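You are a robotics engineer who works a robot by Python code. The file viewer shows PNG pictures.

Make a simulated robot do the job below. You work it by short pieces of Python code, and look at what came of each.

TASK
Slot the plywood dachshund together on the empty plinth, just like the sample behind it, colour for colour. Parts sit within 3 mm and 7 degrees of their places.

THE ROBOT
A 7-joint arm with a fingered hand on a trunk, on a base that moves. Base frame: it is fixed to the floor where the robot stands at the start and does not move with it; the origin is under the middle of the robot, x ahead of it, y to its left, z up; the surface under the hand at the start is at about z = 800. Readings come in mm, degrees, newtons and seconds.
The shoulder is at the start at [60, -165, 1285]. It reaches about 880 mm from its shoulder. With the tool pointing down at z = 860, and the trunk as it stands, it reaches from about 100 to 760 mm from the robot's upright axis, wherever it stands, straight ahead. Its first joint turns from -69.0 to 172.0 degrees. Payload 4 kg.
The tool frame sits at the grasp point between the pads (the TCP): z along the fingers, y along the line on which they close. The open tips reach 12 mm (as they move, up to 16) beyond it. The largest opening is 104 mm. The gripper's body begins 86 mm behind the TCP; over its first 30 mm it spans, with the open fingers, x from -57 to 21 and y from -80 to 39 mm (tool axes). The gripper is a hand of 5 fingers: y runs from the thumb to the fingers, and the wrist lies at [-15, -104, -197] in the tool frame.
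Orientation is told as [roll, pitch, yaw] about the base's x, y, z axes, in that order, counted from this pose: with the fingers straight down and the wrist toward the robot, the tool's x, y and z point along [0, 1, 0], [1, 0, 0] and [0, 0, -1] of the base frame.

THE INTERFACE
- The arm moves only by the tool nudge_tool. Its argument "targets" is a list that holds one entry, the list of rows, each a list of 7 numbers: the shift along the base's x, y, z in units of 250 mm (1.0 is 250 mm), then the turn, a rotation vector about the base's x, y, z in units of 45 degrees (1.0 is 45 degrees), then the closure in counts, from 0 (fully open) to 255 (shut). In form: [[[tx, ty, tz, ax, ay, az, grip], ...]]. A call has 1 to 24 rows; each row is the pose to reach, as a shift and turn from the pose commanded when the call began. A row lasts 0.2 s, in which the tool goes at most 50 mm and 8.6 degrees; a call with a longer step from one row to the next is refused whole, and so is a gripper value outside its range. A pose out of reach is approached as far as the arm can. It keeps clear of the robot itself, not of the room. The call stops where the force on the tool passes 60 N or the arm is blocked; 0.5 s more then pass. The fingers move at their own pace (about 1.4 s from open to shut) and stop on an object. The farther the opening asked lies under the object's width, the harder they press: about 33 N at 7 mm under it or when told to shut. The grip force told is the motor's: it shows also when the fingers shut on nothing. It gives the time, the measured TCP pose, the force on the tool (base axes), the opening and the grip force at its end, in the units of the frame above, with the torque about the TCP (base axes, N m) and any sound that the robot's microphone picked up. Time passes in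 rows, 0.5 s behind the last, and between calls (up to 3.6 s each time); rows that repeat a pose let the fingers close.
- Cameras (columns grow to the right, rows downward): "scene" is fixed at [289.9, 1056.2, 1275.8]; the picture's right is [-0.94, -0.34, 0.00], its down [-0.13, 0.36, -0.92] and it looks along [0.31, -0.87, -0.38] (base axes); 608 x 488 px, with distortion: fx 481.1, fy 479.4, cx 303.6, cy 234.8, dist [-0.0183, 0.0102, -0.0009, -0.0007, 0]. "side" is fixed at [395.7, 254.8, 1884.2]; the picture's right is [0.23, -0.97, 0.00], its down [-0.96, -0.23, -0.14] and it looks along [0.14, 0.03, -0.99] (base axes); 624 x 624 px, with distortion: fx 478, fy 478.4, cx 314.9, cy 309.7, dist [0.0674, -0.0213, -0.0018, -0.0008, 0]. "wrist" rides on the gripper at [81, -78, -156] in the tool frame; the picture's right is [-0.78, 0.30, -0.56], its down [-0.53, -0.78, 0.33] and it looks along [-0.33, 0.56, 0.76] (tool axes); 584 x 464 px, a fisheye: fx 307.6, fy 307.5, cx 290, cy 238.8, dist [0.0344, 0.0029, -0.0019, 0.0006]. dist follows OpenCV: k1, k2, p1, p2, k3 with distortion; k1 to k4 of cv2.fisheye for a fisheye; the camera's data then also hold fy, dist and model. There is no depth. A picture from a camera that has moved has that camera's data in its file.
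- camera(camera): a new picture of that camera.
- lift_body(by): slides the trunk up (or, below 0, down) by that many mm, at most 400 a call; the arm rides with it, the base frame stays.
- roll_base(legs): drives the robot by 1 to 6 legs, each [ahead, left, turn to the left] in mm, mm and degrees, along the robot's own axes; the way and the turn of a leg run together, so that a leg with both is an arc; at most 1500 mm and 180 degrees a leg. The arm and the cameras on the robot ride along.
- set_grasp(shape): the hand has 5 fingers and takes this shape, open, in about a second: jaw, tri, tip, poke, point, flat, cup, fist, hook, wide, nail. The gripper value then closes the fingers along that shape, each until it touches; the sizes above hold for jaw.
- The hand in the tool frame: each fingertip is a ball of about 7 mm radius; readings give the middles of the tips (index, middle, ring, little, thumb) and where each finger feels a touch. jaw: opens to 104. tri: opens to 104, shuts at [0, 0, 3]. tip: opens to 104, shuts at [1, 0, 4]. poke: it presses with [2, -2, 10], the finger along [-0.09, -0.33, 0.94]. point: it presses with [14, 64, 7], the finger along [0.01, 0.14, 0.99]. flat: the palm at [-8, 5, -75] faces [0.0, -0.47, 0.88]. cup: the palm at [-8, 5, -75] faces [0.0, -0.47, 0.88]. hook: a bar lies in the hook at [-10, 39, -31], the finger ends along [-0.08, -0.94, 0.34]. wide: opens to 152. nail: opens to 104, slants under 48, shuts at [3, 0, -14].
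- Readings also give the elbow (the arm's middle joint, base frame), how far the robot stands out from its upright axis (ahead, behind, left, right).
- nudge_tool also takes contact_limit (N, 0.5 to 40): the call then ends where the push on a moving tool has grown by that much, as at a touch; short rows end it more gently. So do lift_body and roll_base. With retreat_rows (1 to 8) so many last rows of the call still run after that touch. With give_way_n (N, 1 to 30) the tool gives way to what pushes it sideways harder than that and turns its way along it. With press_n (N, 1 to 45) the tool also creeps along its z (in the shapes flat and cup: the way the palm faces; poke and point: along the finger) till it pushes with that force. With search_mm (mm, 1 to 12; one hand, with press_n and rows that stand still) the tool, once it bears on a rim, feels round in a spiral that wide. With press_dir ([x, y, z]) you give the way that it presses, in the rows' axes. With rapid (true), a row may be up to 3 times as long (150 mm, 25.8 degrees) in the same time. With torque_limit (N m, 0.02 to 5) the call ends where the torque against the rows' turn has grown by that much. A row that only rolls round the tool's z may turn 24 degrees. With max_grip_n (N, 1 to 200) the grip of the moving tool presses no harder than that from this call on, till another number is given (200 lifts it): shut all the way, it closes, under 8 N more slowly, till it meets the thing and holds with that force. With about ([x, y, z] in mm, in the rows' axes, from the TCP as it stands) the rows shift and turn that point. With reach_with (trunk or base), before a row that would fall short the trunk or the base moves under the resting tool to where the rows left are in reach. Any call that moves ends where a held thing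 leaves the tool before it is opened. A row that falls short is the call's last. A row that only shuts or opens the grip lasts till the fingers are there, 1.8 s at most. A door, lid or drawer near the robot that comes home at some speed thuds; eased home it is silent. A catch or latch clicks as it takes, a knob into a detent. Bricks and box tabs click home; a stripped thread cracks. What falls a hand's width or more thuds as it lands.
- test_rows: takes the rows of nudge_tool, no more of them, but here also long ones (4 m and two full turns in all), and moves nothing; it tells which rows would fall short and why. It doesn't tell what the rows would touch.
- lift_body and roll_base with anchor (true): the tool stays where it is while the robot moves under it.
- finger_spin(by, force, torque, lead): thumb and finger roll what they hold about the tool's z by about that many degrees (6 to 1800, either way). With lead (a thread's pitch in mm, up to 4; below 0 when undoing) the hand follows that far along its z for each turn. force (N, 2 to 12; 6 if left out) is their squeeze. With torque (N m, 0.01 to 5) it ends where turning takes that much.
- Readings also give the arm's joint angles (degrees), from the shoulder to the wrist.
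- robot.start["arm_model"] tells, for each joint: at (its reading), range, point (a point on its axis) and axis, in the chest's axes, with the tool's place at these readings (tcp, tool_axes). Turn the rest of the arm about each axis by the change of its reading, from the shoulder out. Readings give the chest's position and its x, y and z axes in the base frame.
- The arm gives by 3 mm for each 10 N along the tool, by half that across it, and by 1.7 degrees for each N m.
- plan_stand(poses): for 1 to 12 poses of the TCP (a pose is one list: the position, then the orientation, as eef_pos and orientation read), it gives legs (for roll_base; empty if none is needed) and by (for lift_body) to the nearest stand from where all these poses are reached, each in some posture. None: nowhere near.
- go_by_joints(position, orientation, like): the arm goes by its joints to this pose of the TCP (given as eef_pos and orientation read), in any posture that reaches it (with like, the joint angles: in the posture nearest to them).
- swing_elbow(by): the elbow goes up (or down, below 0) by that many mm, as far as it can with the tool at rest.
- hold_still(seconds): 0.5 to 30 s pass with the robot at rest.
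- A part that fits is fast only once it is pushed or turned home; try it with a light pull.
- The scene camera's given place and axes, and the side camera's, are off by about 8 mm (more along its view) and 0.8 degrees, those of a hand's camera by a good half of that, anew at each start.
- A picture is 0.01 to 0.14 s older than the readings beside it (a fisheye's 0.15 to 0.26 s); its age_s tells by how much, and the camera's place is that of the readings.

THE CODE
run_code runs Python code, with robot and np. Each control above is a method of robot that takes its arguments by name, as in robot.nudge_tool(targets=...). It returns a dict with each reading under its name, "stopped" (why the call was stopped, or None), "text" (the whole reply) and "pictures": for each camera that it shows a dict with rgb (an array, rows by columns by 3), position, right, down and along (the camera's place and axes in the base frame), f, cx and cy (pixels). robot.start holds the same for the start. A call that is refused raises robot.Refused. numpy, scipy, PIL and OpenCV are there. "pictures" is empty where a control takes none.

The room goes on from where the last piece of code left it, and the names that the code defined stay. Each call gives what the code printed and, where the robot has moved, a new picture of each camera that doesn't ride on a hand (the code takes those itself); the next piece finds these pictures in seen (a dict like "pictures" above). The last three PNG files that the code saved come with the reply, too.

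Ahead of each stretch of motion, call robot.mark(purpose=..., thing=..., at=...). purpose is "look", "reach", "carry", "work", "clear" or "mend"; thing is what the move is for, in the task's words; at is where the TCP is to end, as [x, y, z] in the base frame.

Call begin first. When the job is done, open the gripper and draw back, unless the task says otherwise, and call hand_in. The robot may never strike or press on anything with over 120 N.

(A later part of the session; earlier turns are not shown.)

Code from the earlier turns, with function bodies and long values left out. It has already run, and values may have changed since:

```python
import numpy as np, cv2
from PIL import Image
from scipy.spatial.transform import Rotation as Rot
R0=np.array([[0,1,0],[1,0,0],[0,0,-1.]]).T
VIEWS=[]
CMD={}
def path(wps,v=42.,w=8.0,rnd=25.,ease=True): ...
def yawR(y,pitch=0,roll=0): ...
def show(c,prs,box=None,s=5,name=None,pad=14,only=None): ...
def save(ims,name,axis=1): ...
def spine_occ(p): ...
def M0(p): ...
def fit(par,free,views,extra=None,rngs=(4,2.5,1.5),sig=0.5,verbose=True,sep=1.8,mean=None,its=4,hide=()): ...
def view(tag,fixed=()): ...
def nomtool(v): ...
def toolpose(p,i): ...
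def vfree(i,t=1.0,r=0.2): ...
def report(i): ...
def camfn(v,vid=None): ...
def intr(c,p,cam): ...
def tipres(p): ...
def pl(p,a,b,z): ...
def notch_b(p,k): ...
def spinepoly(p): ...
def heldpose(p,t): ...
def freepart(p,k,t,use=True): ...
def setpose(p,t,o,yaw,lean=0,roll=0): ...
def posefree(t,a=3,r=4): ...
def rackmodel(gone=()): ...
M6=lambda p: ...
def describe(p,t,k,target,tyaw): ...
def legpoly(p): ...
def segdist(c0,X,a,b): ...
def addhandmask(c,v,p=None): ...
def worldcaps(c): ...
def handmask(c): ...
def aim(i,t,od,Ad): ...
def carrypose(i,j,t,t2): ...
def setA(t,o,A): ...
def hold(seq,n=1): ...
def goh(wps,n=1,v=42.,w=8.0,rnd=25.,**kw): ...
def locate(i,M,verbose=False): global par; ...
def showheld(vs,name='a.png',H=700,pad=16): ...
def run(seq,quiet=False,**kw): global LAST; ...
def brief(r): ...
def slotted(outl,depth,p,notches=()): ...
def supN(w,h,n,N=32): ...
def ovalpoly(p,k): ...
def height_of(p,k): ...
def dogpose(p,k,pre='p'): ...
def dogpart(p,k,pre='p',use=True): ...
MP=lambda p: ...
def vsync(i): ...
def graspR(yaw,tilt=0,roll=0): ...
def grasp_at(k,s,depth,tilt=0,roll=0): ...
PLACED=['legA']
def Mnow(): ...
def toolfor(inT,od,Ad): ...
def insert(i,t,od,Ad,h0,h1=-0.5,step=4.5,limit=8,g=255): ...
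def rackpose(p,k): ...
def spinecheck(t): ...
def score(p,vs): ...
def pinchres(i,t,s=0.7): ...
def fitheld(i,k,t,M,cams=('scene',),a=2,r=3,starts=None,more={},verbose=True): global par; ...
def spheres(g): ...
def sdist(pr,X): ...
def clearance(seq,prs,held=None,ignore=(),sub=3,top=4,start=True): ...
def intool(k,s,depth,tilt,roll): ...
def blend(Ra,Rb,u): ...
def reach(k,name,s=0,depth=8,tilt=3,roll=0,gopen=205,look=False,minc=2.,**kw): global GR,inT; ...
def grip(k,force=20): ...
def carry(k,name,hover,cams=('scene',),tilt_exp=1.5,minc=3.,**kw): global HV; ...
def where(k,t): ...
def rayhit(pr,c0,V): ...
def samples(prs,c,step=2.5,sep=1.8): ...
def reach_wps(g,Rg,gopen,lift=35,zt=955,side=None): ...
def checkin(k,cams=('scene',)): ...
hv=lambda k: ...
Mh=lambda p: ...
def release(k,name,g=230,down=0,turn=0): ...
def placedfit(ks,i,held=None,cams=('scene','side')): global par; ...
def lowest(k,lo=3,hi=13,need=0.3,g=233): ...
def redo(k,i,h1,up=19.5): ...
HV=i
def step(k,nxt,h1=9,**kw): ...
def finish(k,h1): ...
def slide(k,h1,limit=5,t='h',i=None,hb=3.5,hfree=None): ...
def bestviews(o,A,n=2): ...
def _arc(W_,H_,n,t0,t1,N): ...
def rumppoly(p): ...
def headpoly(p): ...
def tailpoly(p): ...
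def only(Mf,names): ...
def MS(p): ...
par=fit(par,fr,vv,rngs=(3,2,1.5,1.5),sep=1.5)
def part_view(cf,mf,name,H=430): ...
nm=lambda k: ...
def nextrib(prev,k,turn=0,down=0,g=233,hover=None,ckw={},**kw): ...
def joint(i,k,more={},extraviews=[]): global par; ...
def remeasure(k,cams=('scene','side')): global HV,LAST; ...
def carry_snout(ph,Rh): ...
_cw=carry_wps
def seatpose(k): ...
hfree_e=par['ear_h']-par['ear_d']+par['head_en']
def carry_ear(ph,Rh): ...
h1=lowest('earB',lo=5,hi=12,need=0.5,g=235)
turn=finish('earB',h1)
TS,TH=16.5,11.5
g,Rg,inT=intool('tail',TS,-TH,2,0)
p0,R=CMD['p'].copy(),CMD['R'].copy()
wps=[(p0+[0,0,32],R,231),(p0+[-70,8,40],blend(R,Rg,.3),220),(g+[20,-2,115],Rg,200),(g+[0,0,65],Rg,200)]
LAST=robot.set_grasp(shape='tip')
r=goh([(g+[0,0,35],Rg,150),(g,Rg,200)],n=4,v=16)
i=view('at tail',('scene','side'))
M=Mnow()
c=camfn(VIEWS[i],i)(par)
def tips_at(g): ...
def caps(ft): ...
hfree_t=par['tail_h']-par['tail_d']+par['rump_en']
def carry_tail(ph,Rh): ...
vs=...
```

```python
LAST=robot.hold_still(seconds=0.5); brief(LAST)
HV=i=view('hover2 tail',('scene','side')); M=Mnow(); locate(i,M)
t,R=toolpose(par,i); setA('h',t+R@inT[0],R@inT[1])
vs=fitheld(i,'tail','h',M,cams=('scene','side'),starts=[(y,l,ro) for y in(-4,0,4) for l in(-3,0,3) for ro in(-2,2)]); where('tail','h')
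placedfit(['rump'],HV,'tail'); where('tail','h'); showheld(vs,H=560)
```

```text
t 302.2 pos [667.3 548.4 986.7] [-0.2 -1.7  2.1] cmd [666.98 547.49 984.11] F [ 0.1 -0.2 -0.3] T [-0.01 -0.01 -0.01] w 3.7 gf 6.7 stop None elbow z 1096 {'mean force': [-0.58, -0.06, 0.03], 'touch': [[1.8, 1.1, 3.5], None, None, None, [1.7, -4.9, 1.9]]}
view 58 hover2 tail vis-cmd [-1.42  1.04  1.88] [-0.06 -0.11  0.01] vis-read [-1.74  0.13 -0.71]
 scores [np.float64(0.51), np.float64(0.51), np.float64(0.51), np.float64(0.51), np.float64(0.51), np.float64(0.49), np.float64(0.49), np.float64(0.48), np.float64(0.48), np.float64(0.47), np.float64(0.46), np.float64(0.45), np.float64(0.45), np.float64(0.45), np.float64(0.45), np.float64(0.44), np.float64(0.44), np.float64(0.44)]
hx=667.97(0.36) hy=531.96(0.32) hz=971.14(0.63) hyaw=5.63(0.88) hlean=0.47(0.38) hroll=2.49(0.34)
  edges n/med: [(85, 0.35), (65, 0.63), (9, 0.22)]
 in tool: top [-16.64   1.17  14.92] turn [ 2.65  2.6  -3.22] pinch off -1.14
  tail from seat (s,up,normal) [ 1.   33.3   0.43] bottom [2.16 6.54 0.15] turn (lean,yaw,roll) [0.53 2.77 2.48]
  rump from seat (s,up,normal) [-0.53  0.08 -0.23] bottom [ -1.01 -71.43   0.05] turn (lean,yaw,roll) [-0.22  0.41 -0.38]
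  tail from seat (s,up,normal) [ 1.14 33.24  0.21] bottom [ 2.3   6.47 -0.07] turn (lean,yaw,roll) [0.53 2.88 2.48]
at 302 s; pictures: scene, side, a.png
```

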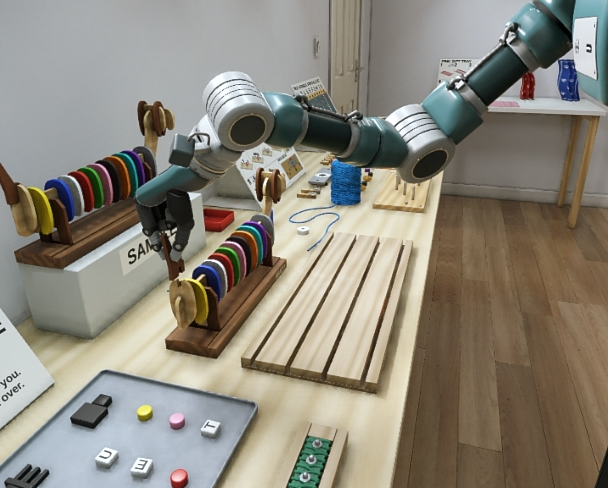

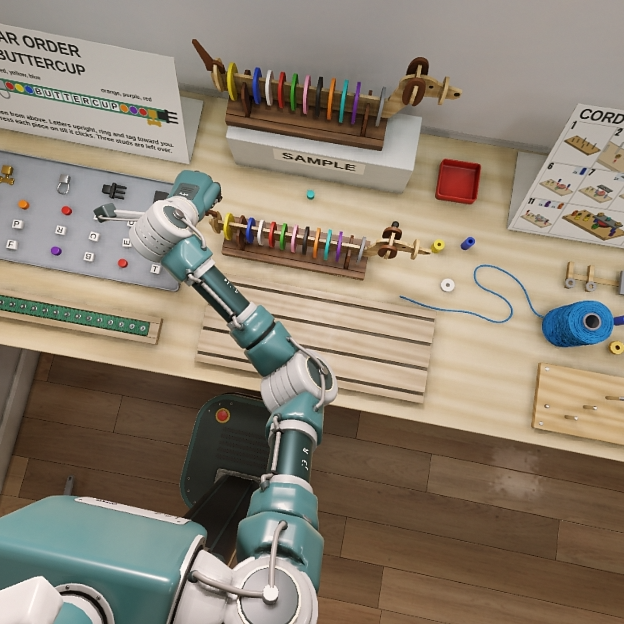

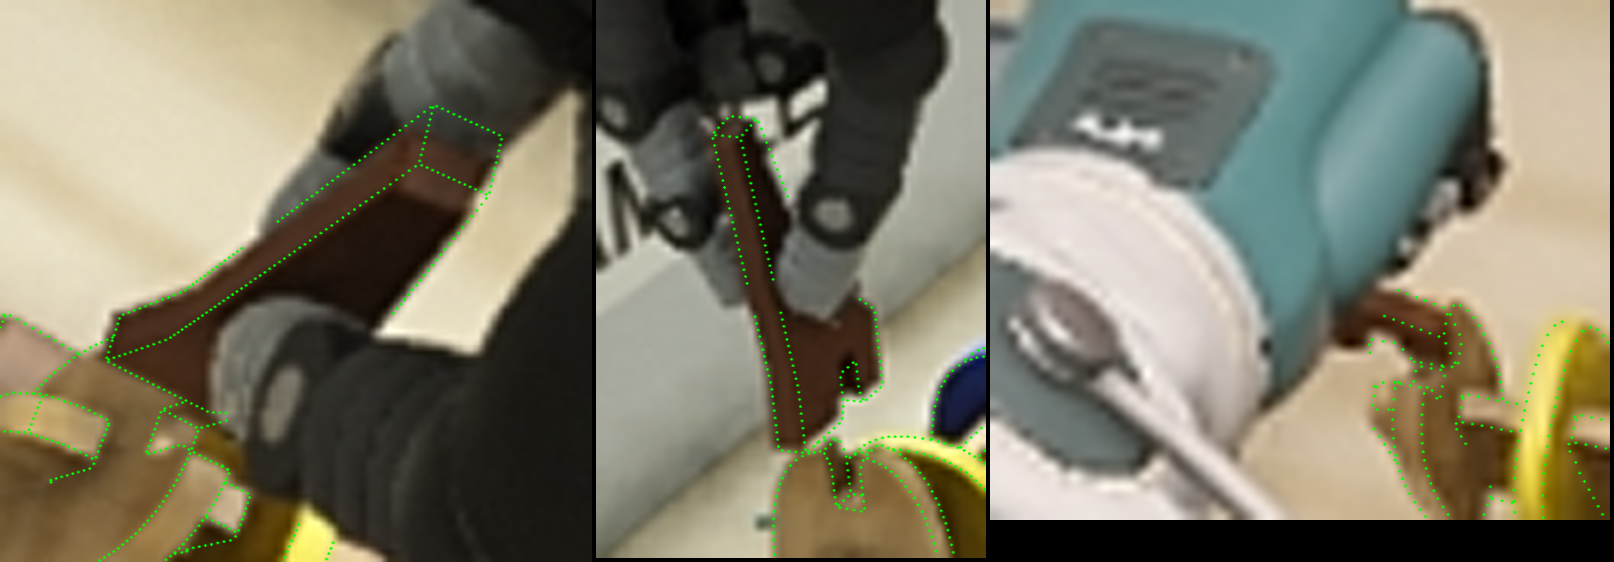

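```python
v=VIEWS[HV]; M=Mnow(); t,R=toolpose(par,HV); pk=dict(par)
stat=[q for q in M(par) if q.name in('spine','rump','yellow','legA','blue','white','plinth','rail','rack','red','green')]
Mj=lambda p:stat+[freepart(p,'tail','h')]
vs=[(camfn(v,HV),Mj)]
Mo=lambda p:[freepart(p,'tail','h')]
v1=[(camfn(v,HV),Mo)]; best=[]
for l in(-4,-2,0):
  for y in(-3,2):
    o,A=t+R@inT[0],R@inT[1]; c0=t+R@v['pinch']; Q=Rot.from_rotvec(np.radians(A[:,0]*l+A[:,1]*y)).as_matrix(); setA('h',c0+Q@(o-c0),Q@A)
    p=fit(par,posefree('h',1.5,3),v1,rngs=(4,2.5,1.5,1.5),sep=1.5,extra=pinchres(HV,'h',0.4),verbose=False); best.append((score(p,v1),p))
best.sort(key=lambda b:-b[0]); print([round(float(b[0]),2) for b in best]); par=best[0][1]; where('tail','h')
o,A=heldpose(par,'h'); print('in tool',R.T@(o-t),(c0-o)@A)
a=show(vs[0][0](par),Mj(par),box=(60,190,400,464),s=3.6)
b=show(camfn(v['fx']['scene'])(par),Mj(par),box=(152,232,212,332),s=10)
save([a,b],'a.png')
```

```text
[0.64, 0.64, 0.63, 0.62, 0.62, 0.62]
  tail from seat (s,up,normal) [ 1.5  33.08 -0.97] bottom [ 2.34  6.31 -0.17] turn (lean,yaw,roll) [-1.74  1.84  1.77]
in tool [-16.29  -0.01  15.03] [16.77 11.19  0.17]
at 302 s; pictures: a.png
```

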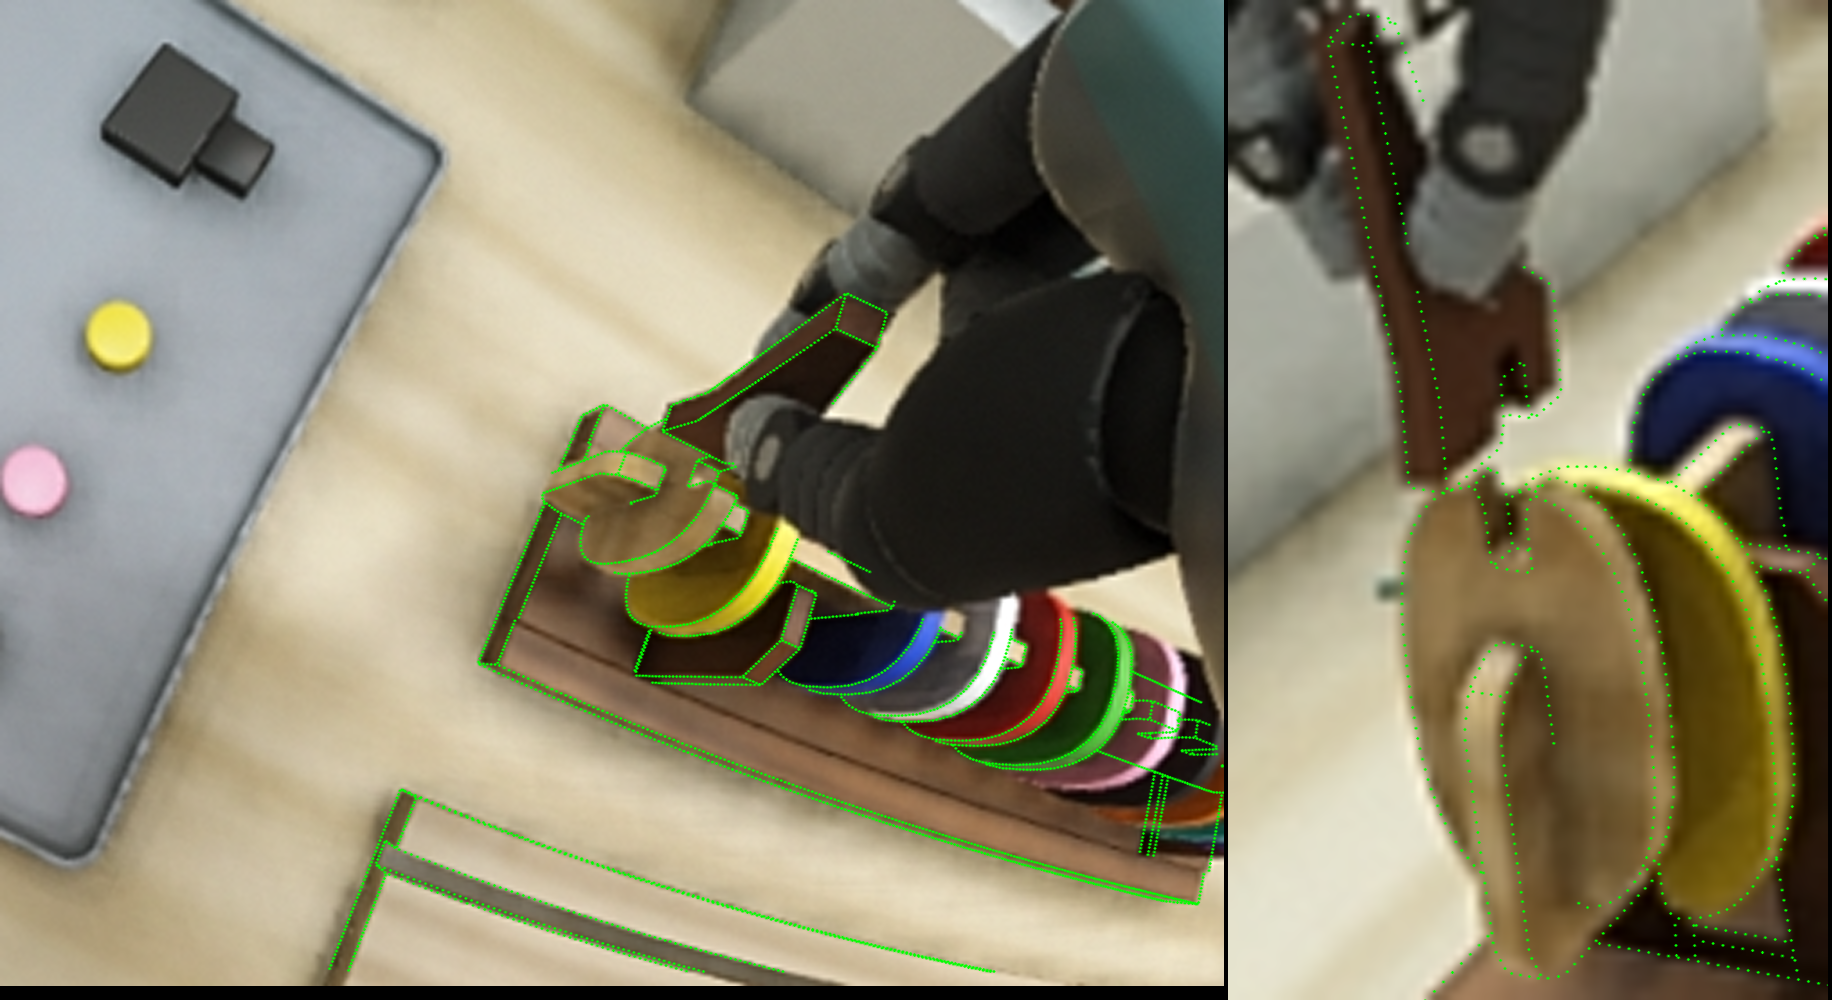

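```python
r=slide('tail',-0.5,hfree=hfree_t,limit=3)
M=Mnow(); i=view('in tail',('scene','side')); locate(i,M); carrypose(HV,i,'h','IN')
stat=[q for q in M(par) if q.name in('spine','rump','yellow')]
for q in stat: q.use=False
Mo=lambda p:stat+[freepart(p,'tail','IN')]; v=VIEWS[i]; v['pinch']=VIEWS[HV]['pinch']
for c in v['fx'].values(): addhandmask(c,v)
vs=[(camfn(v,i),Mo),(camfn(v['fx']['scene']),Mo),(camfn(v['fx']['side']),Mo)]
par=fit(par,posefree('IN',1.5,3),vs[:1],rngs=(4,2.5,1.5,1.5),sep=1.5,extra=pinchres(i,'IN',0.4)); where('tail','IN'); showheld(vs,H=480)
```

```text
clear [('rump', (11.0, 'idx3', 1)), ('spine', (30.5, 'idx3', 1)), ('yellow', (37.5, 'idx3', 1))]
t 304.6 pos [669.1 547.  951.7] [-1.9 -0.1  0.5] cmd [668.6  547.   950.02] F [ 1.   0.5 -0.5] T [-0.01 -0.05 -0.04] w 4.0 gf 7.2 stop None elbow z 1102 {'touch': [[0.8, 2.4, 5.0], None, None, None, [0.8, -4.0, 1.7]]}
 height over seat (cmd) -0.5
view 59 in tail vis-cmd [-0.06  0.74  2.28] [ 0.02 -0.04  0.12] vis-read [-1.13  1.16  1.35]
INx=667.92(0.51) INy=531.40(0.36) INz=938.67(0.82) INyaw=2.22(1.46) INlean=1.51(0.54) INroll=-0.60(0.41)
  edges n/med: [(86, 0.26)]
  tail from seat (s,up,normal) [0.59 0.77 0.13] bottom [  0.31 -26.01  -0.58] turn (lean,yaw,roll) [ 1.52 -0.55 -0.59]
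at 305 s; pictures: scene, side, a.png
```

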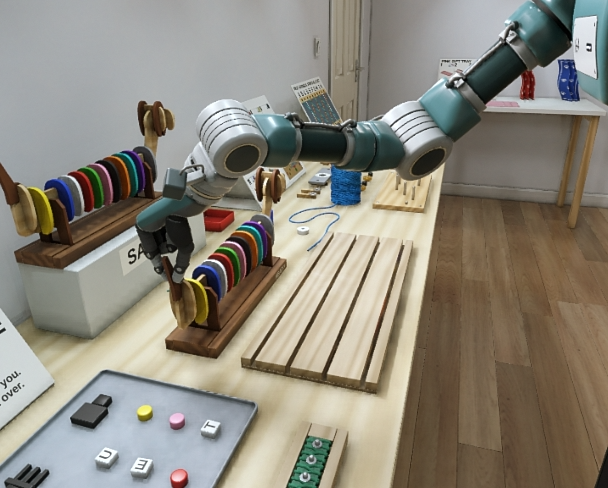

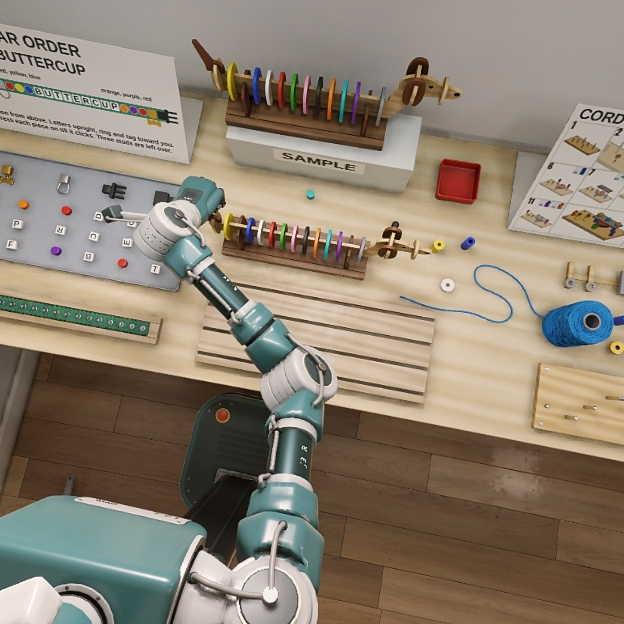

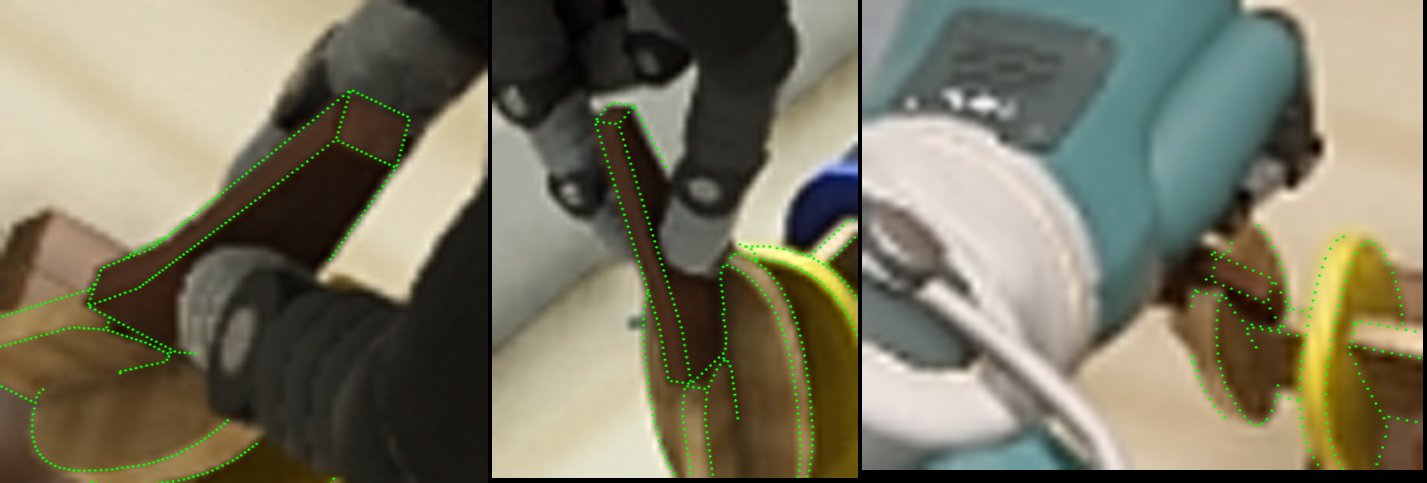

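```python
import inspect
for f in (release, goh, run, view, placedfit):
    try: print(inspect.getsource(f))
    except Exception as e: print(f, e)
print(CMD)
print({k:LAST[k] for k in LAST if k not in ('pictures','text')})
print(PLACED)
```

```text
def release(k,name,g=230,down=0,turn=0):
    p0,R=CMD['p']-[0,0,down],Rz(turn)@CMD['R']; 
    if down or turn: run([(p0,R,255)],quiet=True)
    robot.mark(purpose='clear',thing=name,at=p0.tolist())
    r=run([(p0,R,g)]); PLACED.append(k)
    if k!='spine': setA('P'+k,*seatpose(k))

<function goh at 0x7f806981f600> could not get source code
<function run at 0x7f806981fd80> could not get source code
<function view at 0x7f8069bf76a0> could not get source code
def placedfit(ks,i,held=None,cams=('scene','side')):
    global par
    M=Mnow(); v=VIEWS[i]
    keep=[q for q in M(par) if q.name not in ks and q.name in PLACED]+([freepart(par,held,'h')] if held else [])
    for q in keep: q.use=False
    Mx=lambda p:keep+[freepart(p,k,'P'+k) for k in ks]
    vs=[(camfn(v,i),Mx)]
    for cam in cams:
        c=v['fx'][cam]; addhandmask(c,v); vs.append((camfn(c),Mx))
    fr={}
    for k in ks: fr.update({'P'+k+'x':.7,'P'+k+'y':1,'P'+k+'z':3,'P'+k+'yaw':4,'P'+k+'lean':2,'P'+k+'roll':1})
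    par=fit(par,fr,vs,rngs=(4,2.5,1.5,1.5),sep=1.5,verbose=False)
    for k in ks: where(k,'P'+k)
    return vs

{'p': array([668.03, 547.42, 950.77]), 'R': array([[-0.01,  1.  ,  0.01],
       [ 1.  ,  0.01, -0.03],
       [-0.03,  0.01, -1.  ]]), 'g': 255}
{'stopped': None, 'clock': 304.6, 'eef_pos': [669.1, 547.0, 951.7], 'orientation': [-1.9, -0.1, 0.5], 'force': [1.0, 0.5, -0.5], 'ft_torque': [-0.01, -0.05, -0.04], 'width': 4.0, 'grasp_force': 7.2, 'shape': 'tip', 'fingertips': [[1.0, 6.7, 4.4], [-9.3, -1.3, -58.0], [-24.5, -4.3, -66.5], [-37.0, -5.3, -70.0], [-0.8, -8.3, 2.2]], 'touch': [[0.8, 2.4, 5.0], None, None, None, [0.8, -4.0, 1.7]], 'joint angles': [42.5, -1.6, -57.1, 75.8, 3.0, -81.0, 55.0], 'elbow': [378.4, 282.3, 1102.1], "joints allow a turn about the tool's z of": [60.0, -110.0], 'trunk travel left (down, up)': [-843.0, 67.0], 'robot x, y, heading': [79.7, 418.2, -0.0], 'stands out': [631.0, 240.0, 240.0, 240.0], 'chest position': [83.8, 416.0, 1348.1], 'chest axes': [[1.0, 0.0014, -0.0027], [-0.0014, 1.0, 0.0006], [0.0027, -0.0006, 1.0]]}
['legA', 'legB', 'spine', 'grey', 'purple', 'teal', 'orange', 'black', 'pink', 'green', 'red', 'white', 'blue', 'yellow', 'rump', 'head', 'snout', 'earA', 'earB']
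at 305 s; pictures: none, as the robot has not moved
```

```python
release('tail','tail',g=200)
print(LAST['width'],LAST['force'],LAST['touch'],LAST['fingertips'])
p0=CMD['p'].copy();R0=CMD['R'].copy()
robot.mark(purpose='clear',thing='tail',at=(p0+[0,0,60]).tolist())
r=goh([(p0+[0,0,60],R0,200)],n=3)
print(LAST['eef_pos'],LAST['force'],LAST['touch'],LAST['stopped'])
i=view('tl_up',('scene','side'))
from PIL import Image
Image.fromarray(VIEWS[i]['rgb']).resize((1168,928),Image.LANCZOS).save('w.png') if 'rgb' in VIEWS[i] else print(VIEWS[i].keys())
```

```text
t 306.3 pos [668.9 547.1 951.4] [-1.9 -0.1  0.5] cmd [668.03 547.42 950.77] F [-0.7  0.8  0.4] T [-0.01  0.01  0.02] w 23.2 gf 0.1 stop None elbow z 1102 {'mean force': [-0.1, -0.16, 0.07]}
Traceback (most recent call last):
  File "code86", line 2, in <module>
    print(LAST['width'],LAST['force'],LAST['touch'],LAST['fingertips'])
                                      ~~~~^^^^^^^^^
KeyError: 'touch'
at 306 s; pictures: scene, side
```

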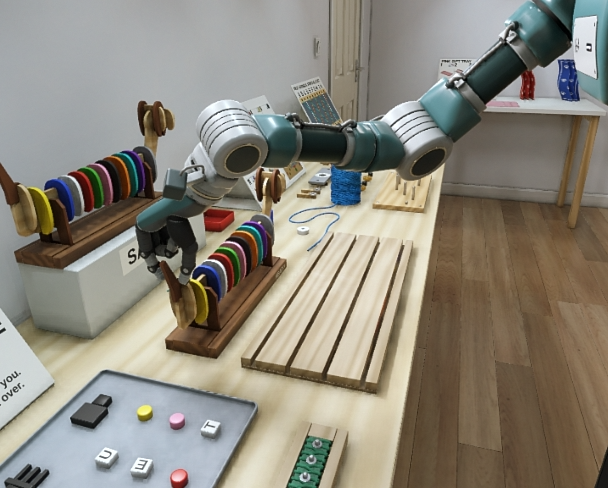

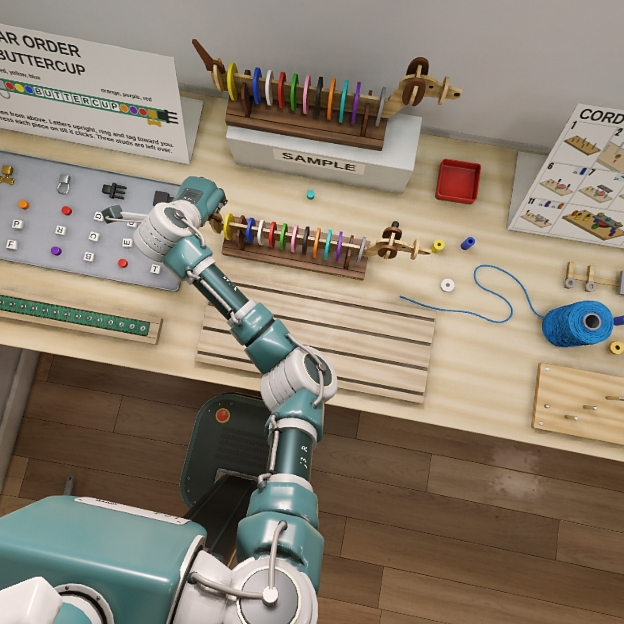

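```python
p0=CMD['p'].copy();R0=CMD['R'].copy()
pe=np.array([500.,420.,1050.])
wps=[(p0+[0,0,55],R0,200),(p0+[-25,-10,85],R0,170),(pe,yawR(2),0)]
robot.mark(purpose='clear',thing='tail',at=pe.tolist())
r=goh(wps,n=4)
i=view('final',('scene','side'))
print(VIEWS[i].keys())
from PIL import Image
v=VIEWS[i]
def getrgb(c):
    for k in ('rgb','img','im'):
        if k in c: return c[k]
w=robot.camera(camera='wrist')['pictures']['wrist']
Image.fromarray(w['rgb']).resize((1752,1392),Image.LANCZOS).save('w.png')
```

```text
t 308.9 pos [ 500.7  418.5 1050.5] [-1.8  0.1  2.4] cmd [ 500.  420. 1050.] F [ 0.1 -0.7 -1.3] T [0.03 0.01 0.02] w 101.7 gf 0.0 stop None elbow z 1089 {'mean force': [0.2, -0.16, 0.08]}
dict_keys(['position', 'right', 'down', 'along', 'f', 'cx', 'cy', 'fy', 'dist', 'model', 'age_s', 'rgb', 'tag', 'cam', 'eef_pos', 'orientation', 'fingertips', 'width', 'joint angles', 'chest position', 'i', 'cmd', 'shape', 'fx'])
at 309 s; pictures: scene, side, w.png
```

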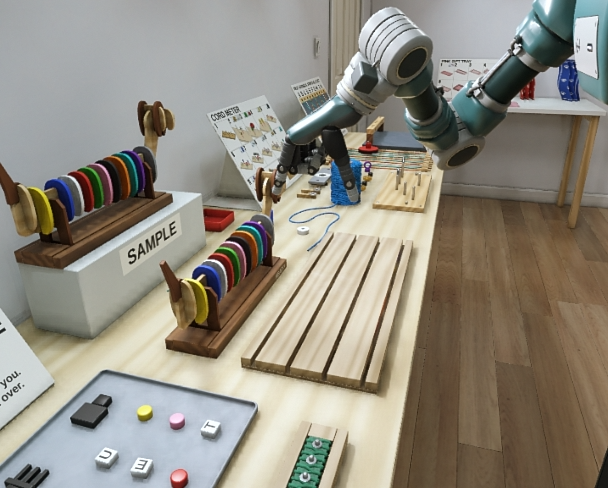

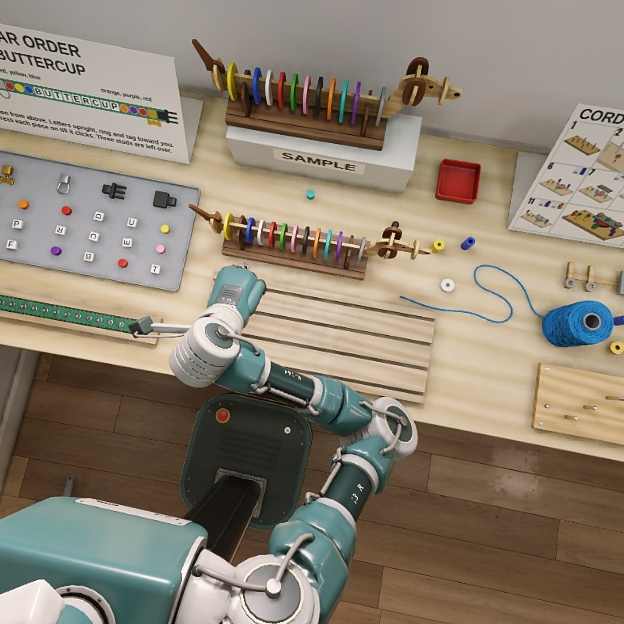

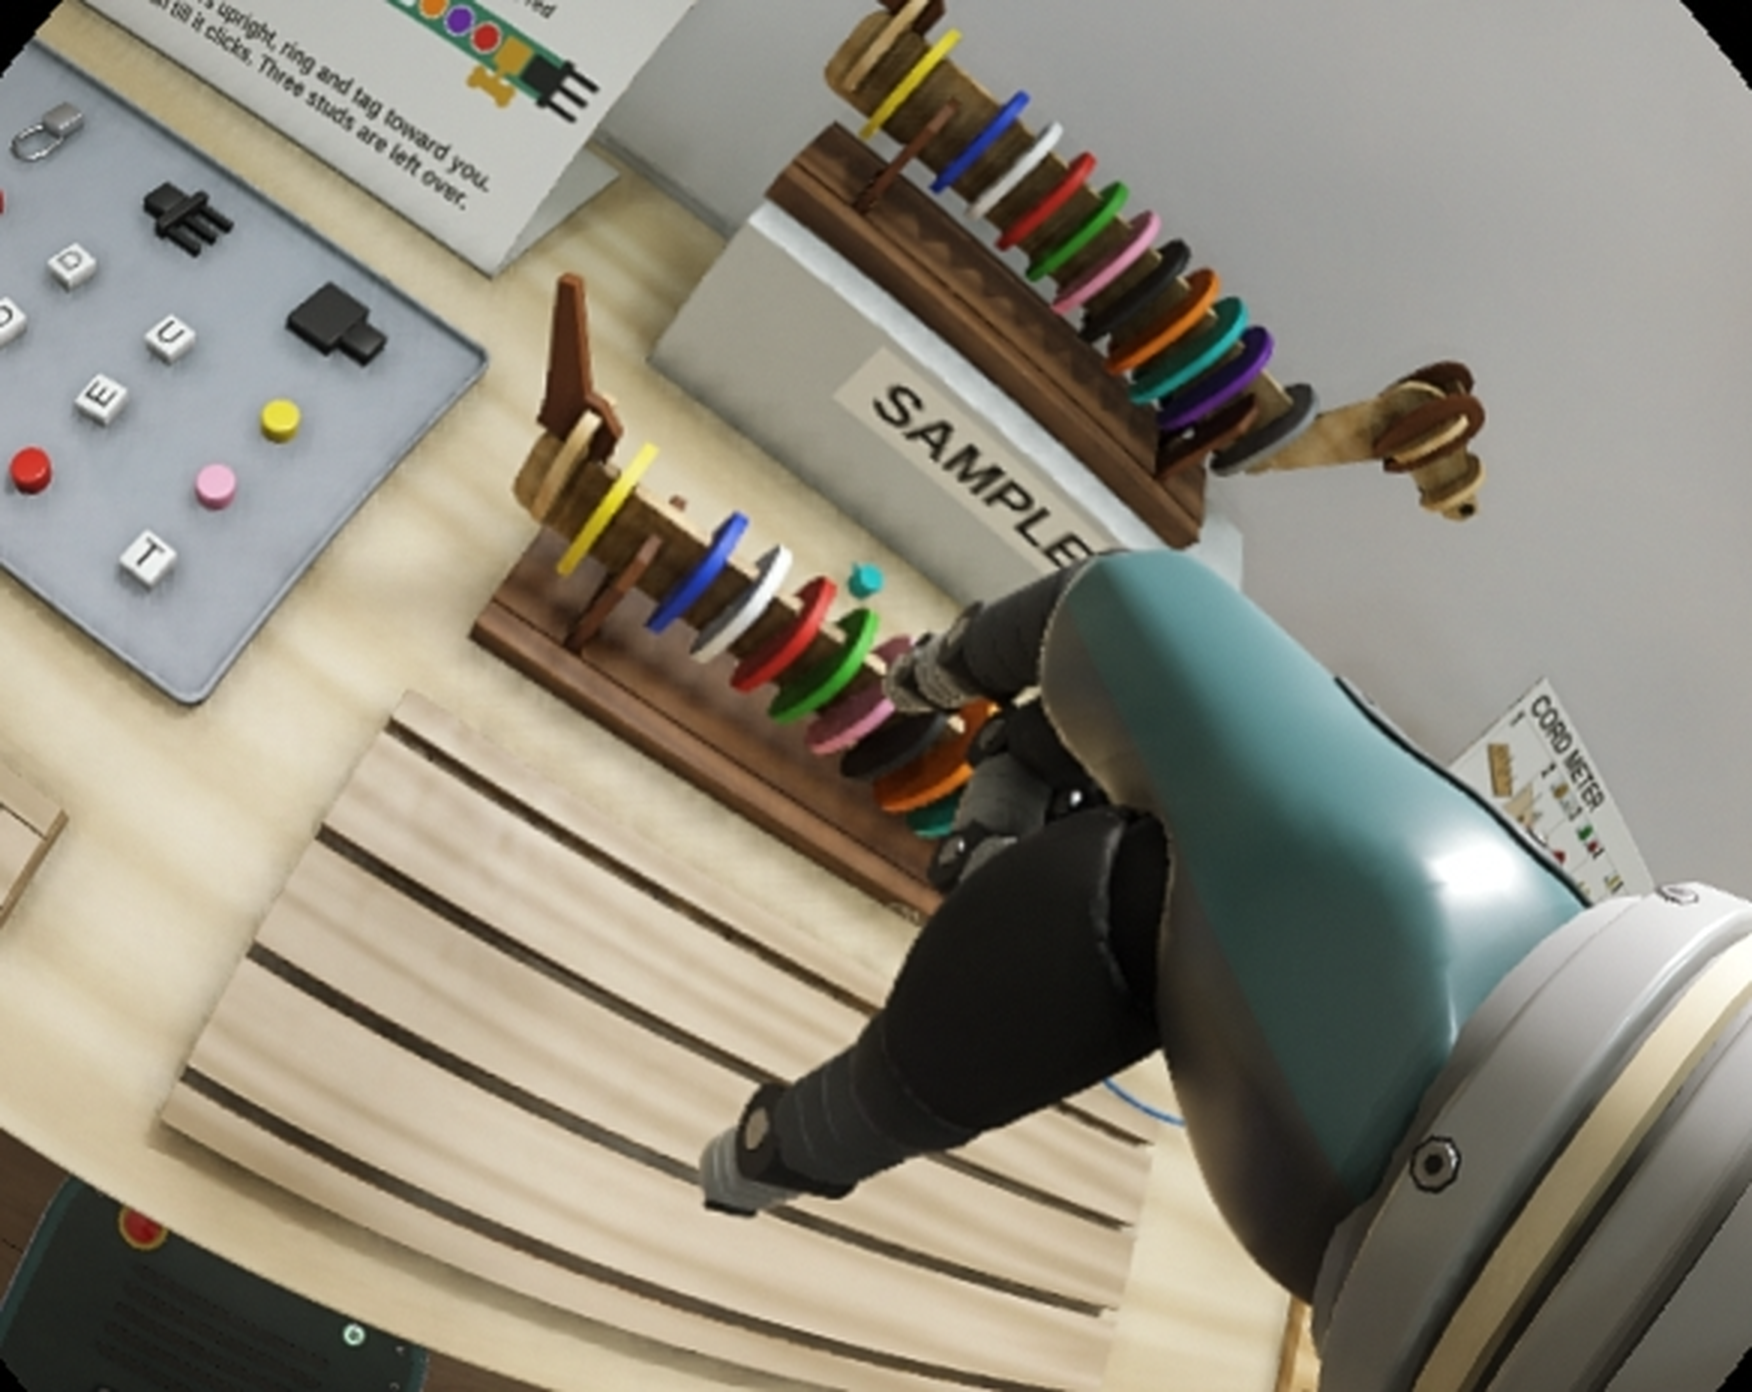

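```python
locate(i,Mnow())
for ks in (['tail'],['rump','yellow'],['blue','white','red'],['green','pink','black'],['orange','teal'],['purple','grey'],['head','snout'],['earA','earB']):
    try: vs=placedfit(ks,i)
    except Exception as e:
        import traceback; traceback.print_exc()
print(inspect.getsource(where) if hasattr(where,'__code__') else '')
```

```text
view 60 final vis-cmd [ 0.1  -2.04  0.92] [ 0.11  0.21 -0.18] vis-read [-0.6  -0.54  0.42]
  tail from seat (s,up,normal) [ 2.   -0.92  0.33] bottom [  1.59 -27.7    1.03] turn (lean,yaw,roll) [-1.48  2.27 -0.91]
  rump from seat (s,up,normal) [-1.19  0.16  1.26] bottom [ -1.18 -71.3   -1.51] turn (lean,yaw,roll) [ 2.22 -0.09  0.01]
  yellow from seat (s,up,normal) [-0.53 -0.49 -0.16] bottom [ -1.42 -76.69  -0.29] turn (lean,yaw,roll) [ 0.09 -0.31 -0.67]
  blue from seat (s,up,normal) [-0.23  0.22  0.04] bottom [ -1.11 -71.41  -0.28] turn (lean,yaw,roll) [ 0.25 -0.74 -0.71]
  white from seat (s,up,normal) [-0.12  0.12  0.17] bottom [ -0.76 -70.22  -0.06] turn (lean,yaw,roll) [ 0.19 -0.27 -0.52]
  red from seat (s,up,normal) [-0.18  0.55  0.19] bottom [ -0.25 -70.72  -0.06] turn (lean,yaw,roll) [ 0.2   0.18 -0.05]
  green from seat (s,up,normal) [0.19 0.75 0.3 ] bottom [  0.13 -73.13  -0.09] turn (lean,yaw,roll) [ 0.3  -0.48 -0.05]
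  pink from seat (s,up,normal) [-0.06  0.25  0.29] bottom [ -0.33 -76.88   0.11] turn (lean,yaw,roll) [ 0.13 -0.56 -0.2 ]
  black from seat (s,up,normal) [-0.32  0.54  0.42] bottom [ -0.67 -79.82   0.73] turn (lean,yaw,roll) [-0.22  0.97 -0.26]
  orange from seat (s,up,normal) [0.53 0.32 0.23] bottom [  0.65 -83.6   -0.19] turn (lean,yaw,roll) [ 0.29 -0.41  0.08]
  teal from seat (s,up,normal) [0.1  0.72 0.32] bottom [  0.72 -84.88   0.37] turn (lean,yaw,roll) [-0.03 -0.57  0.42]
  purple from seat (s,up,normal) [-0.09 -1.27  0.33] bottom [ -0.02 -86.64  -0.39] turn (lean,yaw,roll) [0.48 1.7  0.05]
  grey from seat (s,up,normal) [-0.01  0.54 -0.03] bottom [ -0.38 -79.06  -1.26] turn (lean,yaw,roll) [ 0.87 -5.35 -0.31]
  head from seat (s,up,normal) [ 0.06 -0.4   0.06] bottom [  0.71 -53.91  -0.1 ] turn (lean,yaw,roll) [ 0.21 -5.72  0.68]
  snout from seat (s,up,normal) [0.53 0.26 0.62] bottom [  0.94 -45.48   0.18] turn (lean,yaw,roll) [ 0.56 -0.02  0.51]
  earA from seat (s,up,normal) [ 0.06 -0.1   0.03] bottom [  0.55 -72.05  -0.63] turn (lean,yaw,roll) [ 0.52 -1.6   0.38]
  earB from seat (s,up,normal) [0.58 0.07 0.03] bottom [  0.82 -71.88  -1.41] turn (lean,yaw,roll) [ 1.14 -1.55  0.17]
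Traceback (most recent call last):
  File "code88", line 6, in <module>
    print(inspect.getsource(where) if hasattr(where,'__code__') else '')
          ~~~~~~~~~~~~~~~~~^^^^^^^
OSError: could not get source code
at 309 s; pictures: none, as the robot has not moved
```

```python
v=VIEWS[i]
print([(j,VIEWS[j]['tag'],np.round(VIEWS[j]['eef_pos']).tolist(),list(VIEWS[j].get('fx',{}).keys())) for j in range(len(VIEWS))])
# average many side pictures
ims=[robot.camera(camera='side')['pictures']['side']['rgb'].astype(float) for _ in range(8)]
print([np.abs(ims[0]-m).mean() for m in ims])
sd=np.mean(ims,0)
ims2=[robot.camera(camera='scene')['pictures']['scene']['rgb'].astype(float) for _ in range(8)]
sc=np.mean(ims2,0)
Image.fromarray(sd.astype(np.uint8)).crop((310,205,440,285)).resize((1820,1120),Image.BICUBIC).save('a.png')
Image.fromarray(sd.astype(np.uint8)).crop((340,45,470,135)).resize((1820,1260),Image.BICUBIC).save('b.png')
Image.fromarray(sc.astype(np.uint8)).crop((220,155,310,275)).resize((1080,1440),Image.BICUBIC).save('c.png')
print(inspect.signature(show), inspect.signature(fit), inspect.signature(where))
```

```text
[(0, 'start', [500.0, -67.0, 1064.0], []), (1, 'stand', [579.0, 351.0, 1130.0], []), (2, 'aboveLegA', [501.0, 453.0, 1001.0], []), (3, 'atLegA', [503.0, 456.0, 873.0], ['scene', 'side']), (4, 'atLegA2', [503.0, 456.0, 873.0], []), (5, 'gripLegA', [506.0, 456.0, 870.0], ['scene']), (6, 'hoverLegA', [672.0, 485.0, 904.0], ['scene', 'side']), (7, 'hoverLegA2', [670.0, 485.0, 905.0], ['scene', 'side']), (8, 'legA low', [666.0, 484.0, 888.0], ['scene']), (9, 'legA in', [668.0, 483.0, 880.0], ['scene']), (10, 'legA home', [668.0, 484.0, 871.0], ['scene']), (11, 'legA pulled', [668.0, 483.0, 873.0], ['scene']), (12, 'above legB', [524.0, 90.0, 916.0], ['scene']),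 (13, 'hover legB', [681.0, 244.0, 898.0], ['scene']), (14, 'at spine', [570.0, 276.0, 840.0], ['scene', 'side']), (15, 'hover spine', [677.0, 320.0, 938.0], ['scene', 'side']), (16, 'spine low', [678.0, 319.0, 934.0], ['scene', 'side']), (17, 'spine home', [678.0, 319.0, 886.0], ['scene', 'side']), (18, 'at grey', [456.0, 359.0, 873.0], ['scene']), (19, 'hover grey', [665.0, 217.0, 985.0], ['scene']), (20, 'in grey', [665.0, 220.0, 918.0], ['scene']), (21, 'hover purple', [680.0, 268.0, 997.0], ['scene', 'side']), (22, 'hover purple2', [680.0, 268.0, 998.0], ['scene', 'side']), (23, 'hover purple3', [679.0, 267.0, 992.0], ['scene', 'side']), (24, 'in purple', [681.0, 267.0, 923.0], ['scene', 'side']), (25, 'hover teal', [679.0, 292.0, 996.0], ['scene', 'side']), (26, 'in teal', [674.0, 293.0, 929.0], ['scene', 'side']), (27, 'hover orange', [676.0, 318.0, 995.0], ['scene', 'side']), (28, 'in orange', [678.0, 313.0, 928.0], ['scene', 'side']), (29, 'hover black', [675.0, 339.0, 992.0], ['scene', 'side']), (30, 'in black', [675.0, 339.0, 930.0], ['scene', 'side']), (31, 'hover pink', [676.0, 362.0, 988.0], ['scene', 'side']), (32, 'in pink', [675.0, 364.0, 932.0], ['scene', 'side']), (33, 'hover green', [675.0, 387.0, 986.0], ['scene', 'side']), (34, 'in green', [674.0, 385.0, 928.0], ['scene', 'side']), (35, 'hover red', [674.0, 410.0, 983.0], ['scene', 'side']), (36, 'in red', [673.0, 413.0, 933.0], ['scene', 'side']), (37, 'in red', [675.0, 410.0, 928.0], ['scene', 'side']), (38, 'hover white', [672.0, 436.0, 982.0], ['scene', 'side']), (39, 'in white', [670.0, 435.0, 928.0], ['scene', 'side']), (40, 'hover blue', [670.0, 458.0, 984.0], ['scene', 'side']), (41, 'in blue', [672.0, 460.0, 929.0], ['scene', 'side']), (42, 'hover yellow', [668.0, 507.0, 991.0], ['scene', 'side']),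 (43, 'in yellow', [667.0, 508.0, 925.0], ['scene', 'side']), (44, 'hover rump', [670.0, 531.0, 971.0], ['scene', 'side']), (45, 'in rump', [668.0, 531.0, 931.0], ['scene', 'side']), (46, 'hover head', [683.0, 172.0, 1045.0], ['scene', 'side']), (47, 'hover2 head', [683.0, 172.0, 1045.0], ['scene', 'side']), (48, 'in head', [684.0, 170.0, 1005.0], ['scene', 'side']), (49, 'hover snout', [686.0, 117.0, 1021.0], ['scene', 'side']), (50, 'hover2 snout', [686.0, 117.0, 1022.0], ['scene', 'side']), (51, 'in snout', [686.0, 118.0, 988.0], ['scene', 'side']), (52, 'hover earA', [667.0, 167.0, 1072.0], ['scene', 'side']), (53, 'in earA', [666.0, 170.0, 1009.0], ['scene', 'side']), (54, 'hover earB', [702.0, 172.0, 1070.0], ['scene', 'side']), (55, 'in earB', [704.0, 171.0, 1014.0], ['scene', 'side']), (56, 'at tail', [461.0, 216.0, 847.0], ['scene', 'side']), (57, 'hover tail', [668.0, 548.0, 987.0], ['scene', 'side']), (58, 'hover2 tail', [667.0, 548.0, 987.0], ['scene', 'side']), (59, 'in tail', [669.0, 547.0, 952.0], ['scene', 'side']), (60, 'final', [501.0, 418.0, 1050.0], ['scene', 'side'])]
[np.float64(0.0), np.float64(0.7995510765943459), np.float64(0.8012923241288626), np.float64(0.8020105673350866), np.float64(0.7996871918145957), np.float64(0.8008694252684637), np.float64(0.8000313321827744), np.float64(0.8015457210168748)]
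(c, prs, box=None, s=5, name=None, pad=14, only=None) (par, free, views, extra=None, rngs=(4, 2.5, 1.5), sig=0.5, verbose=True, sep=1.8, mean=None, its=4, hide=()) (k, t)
at 309 s; pictures: a.png, b.png, c.png
```

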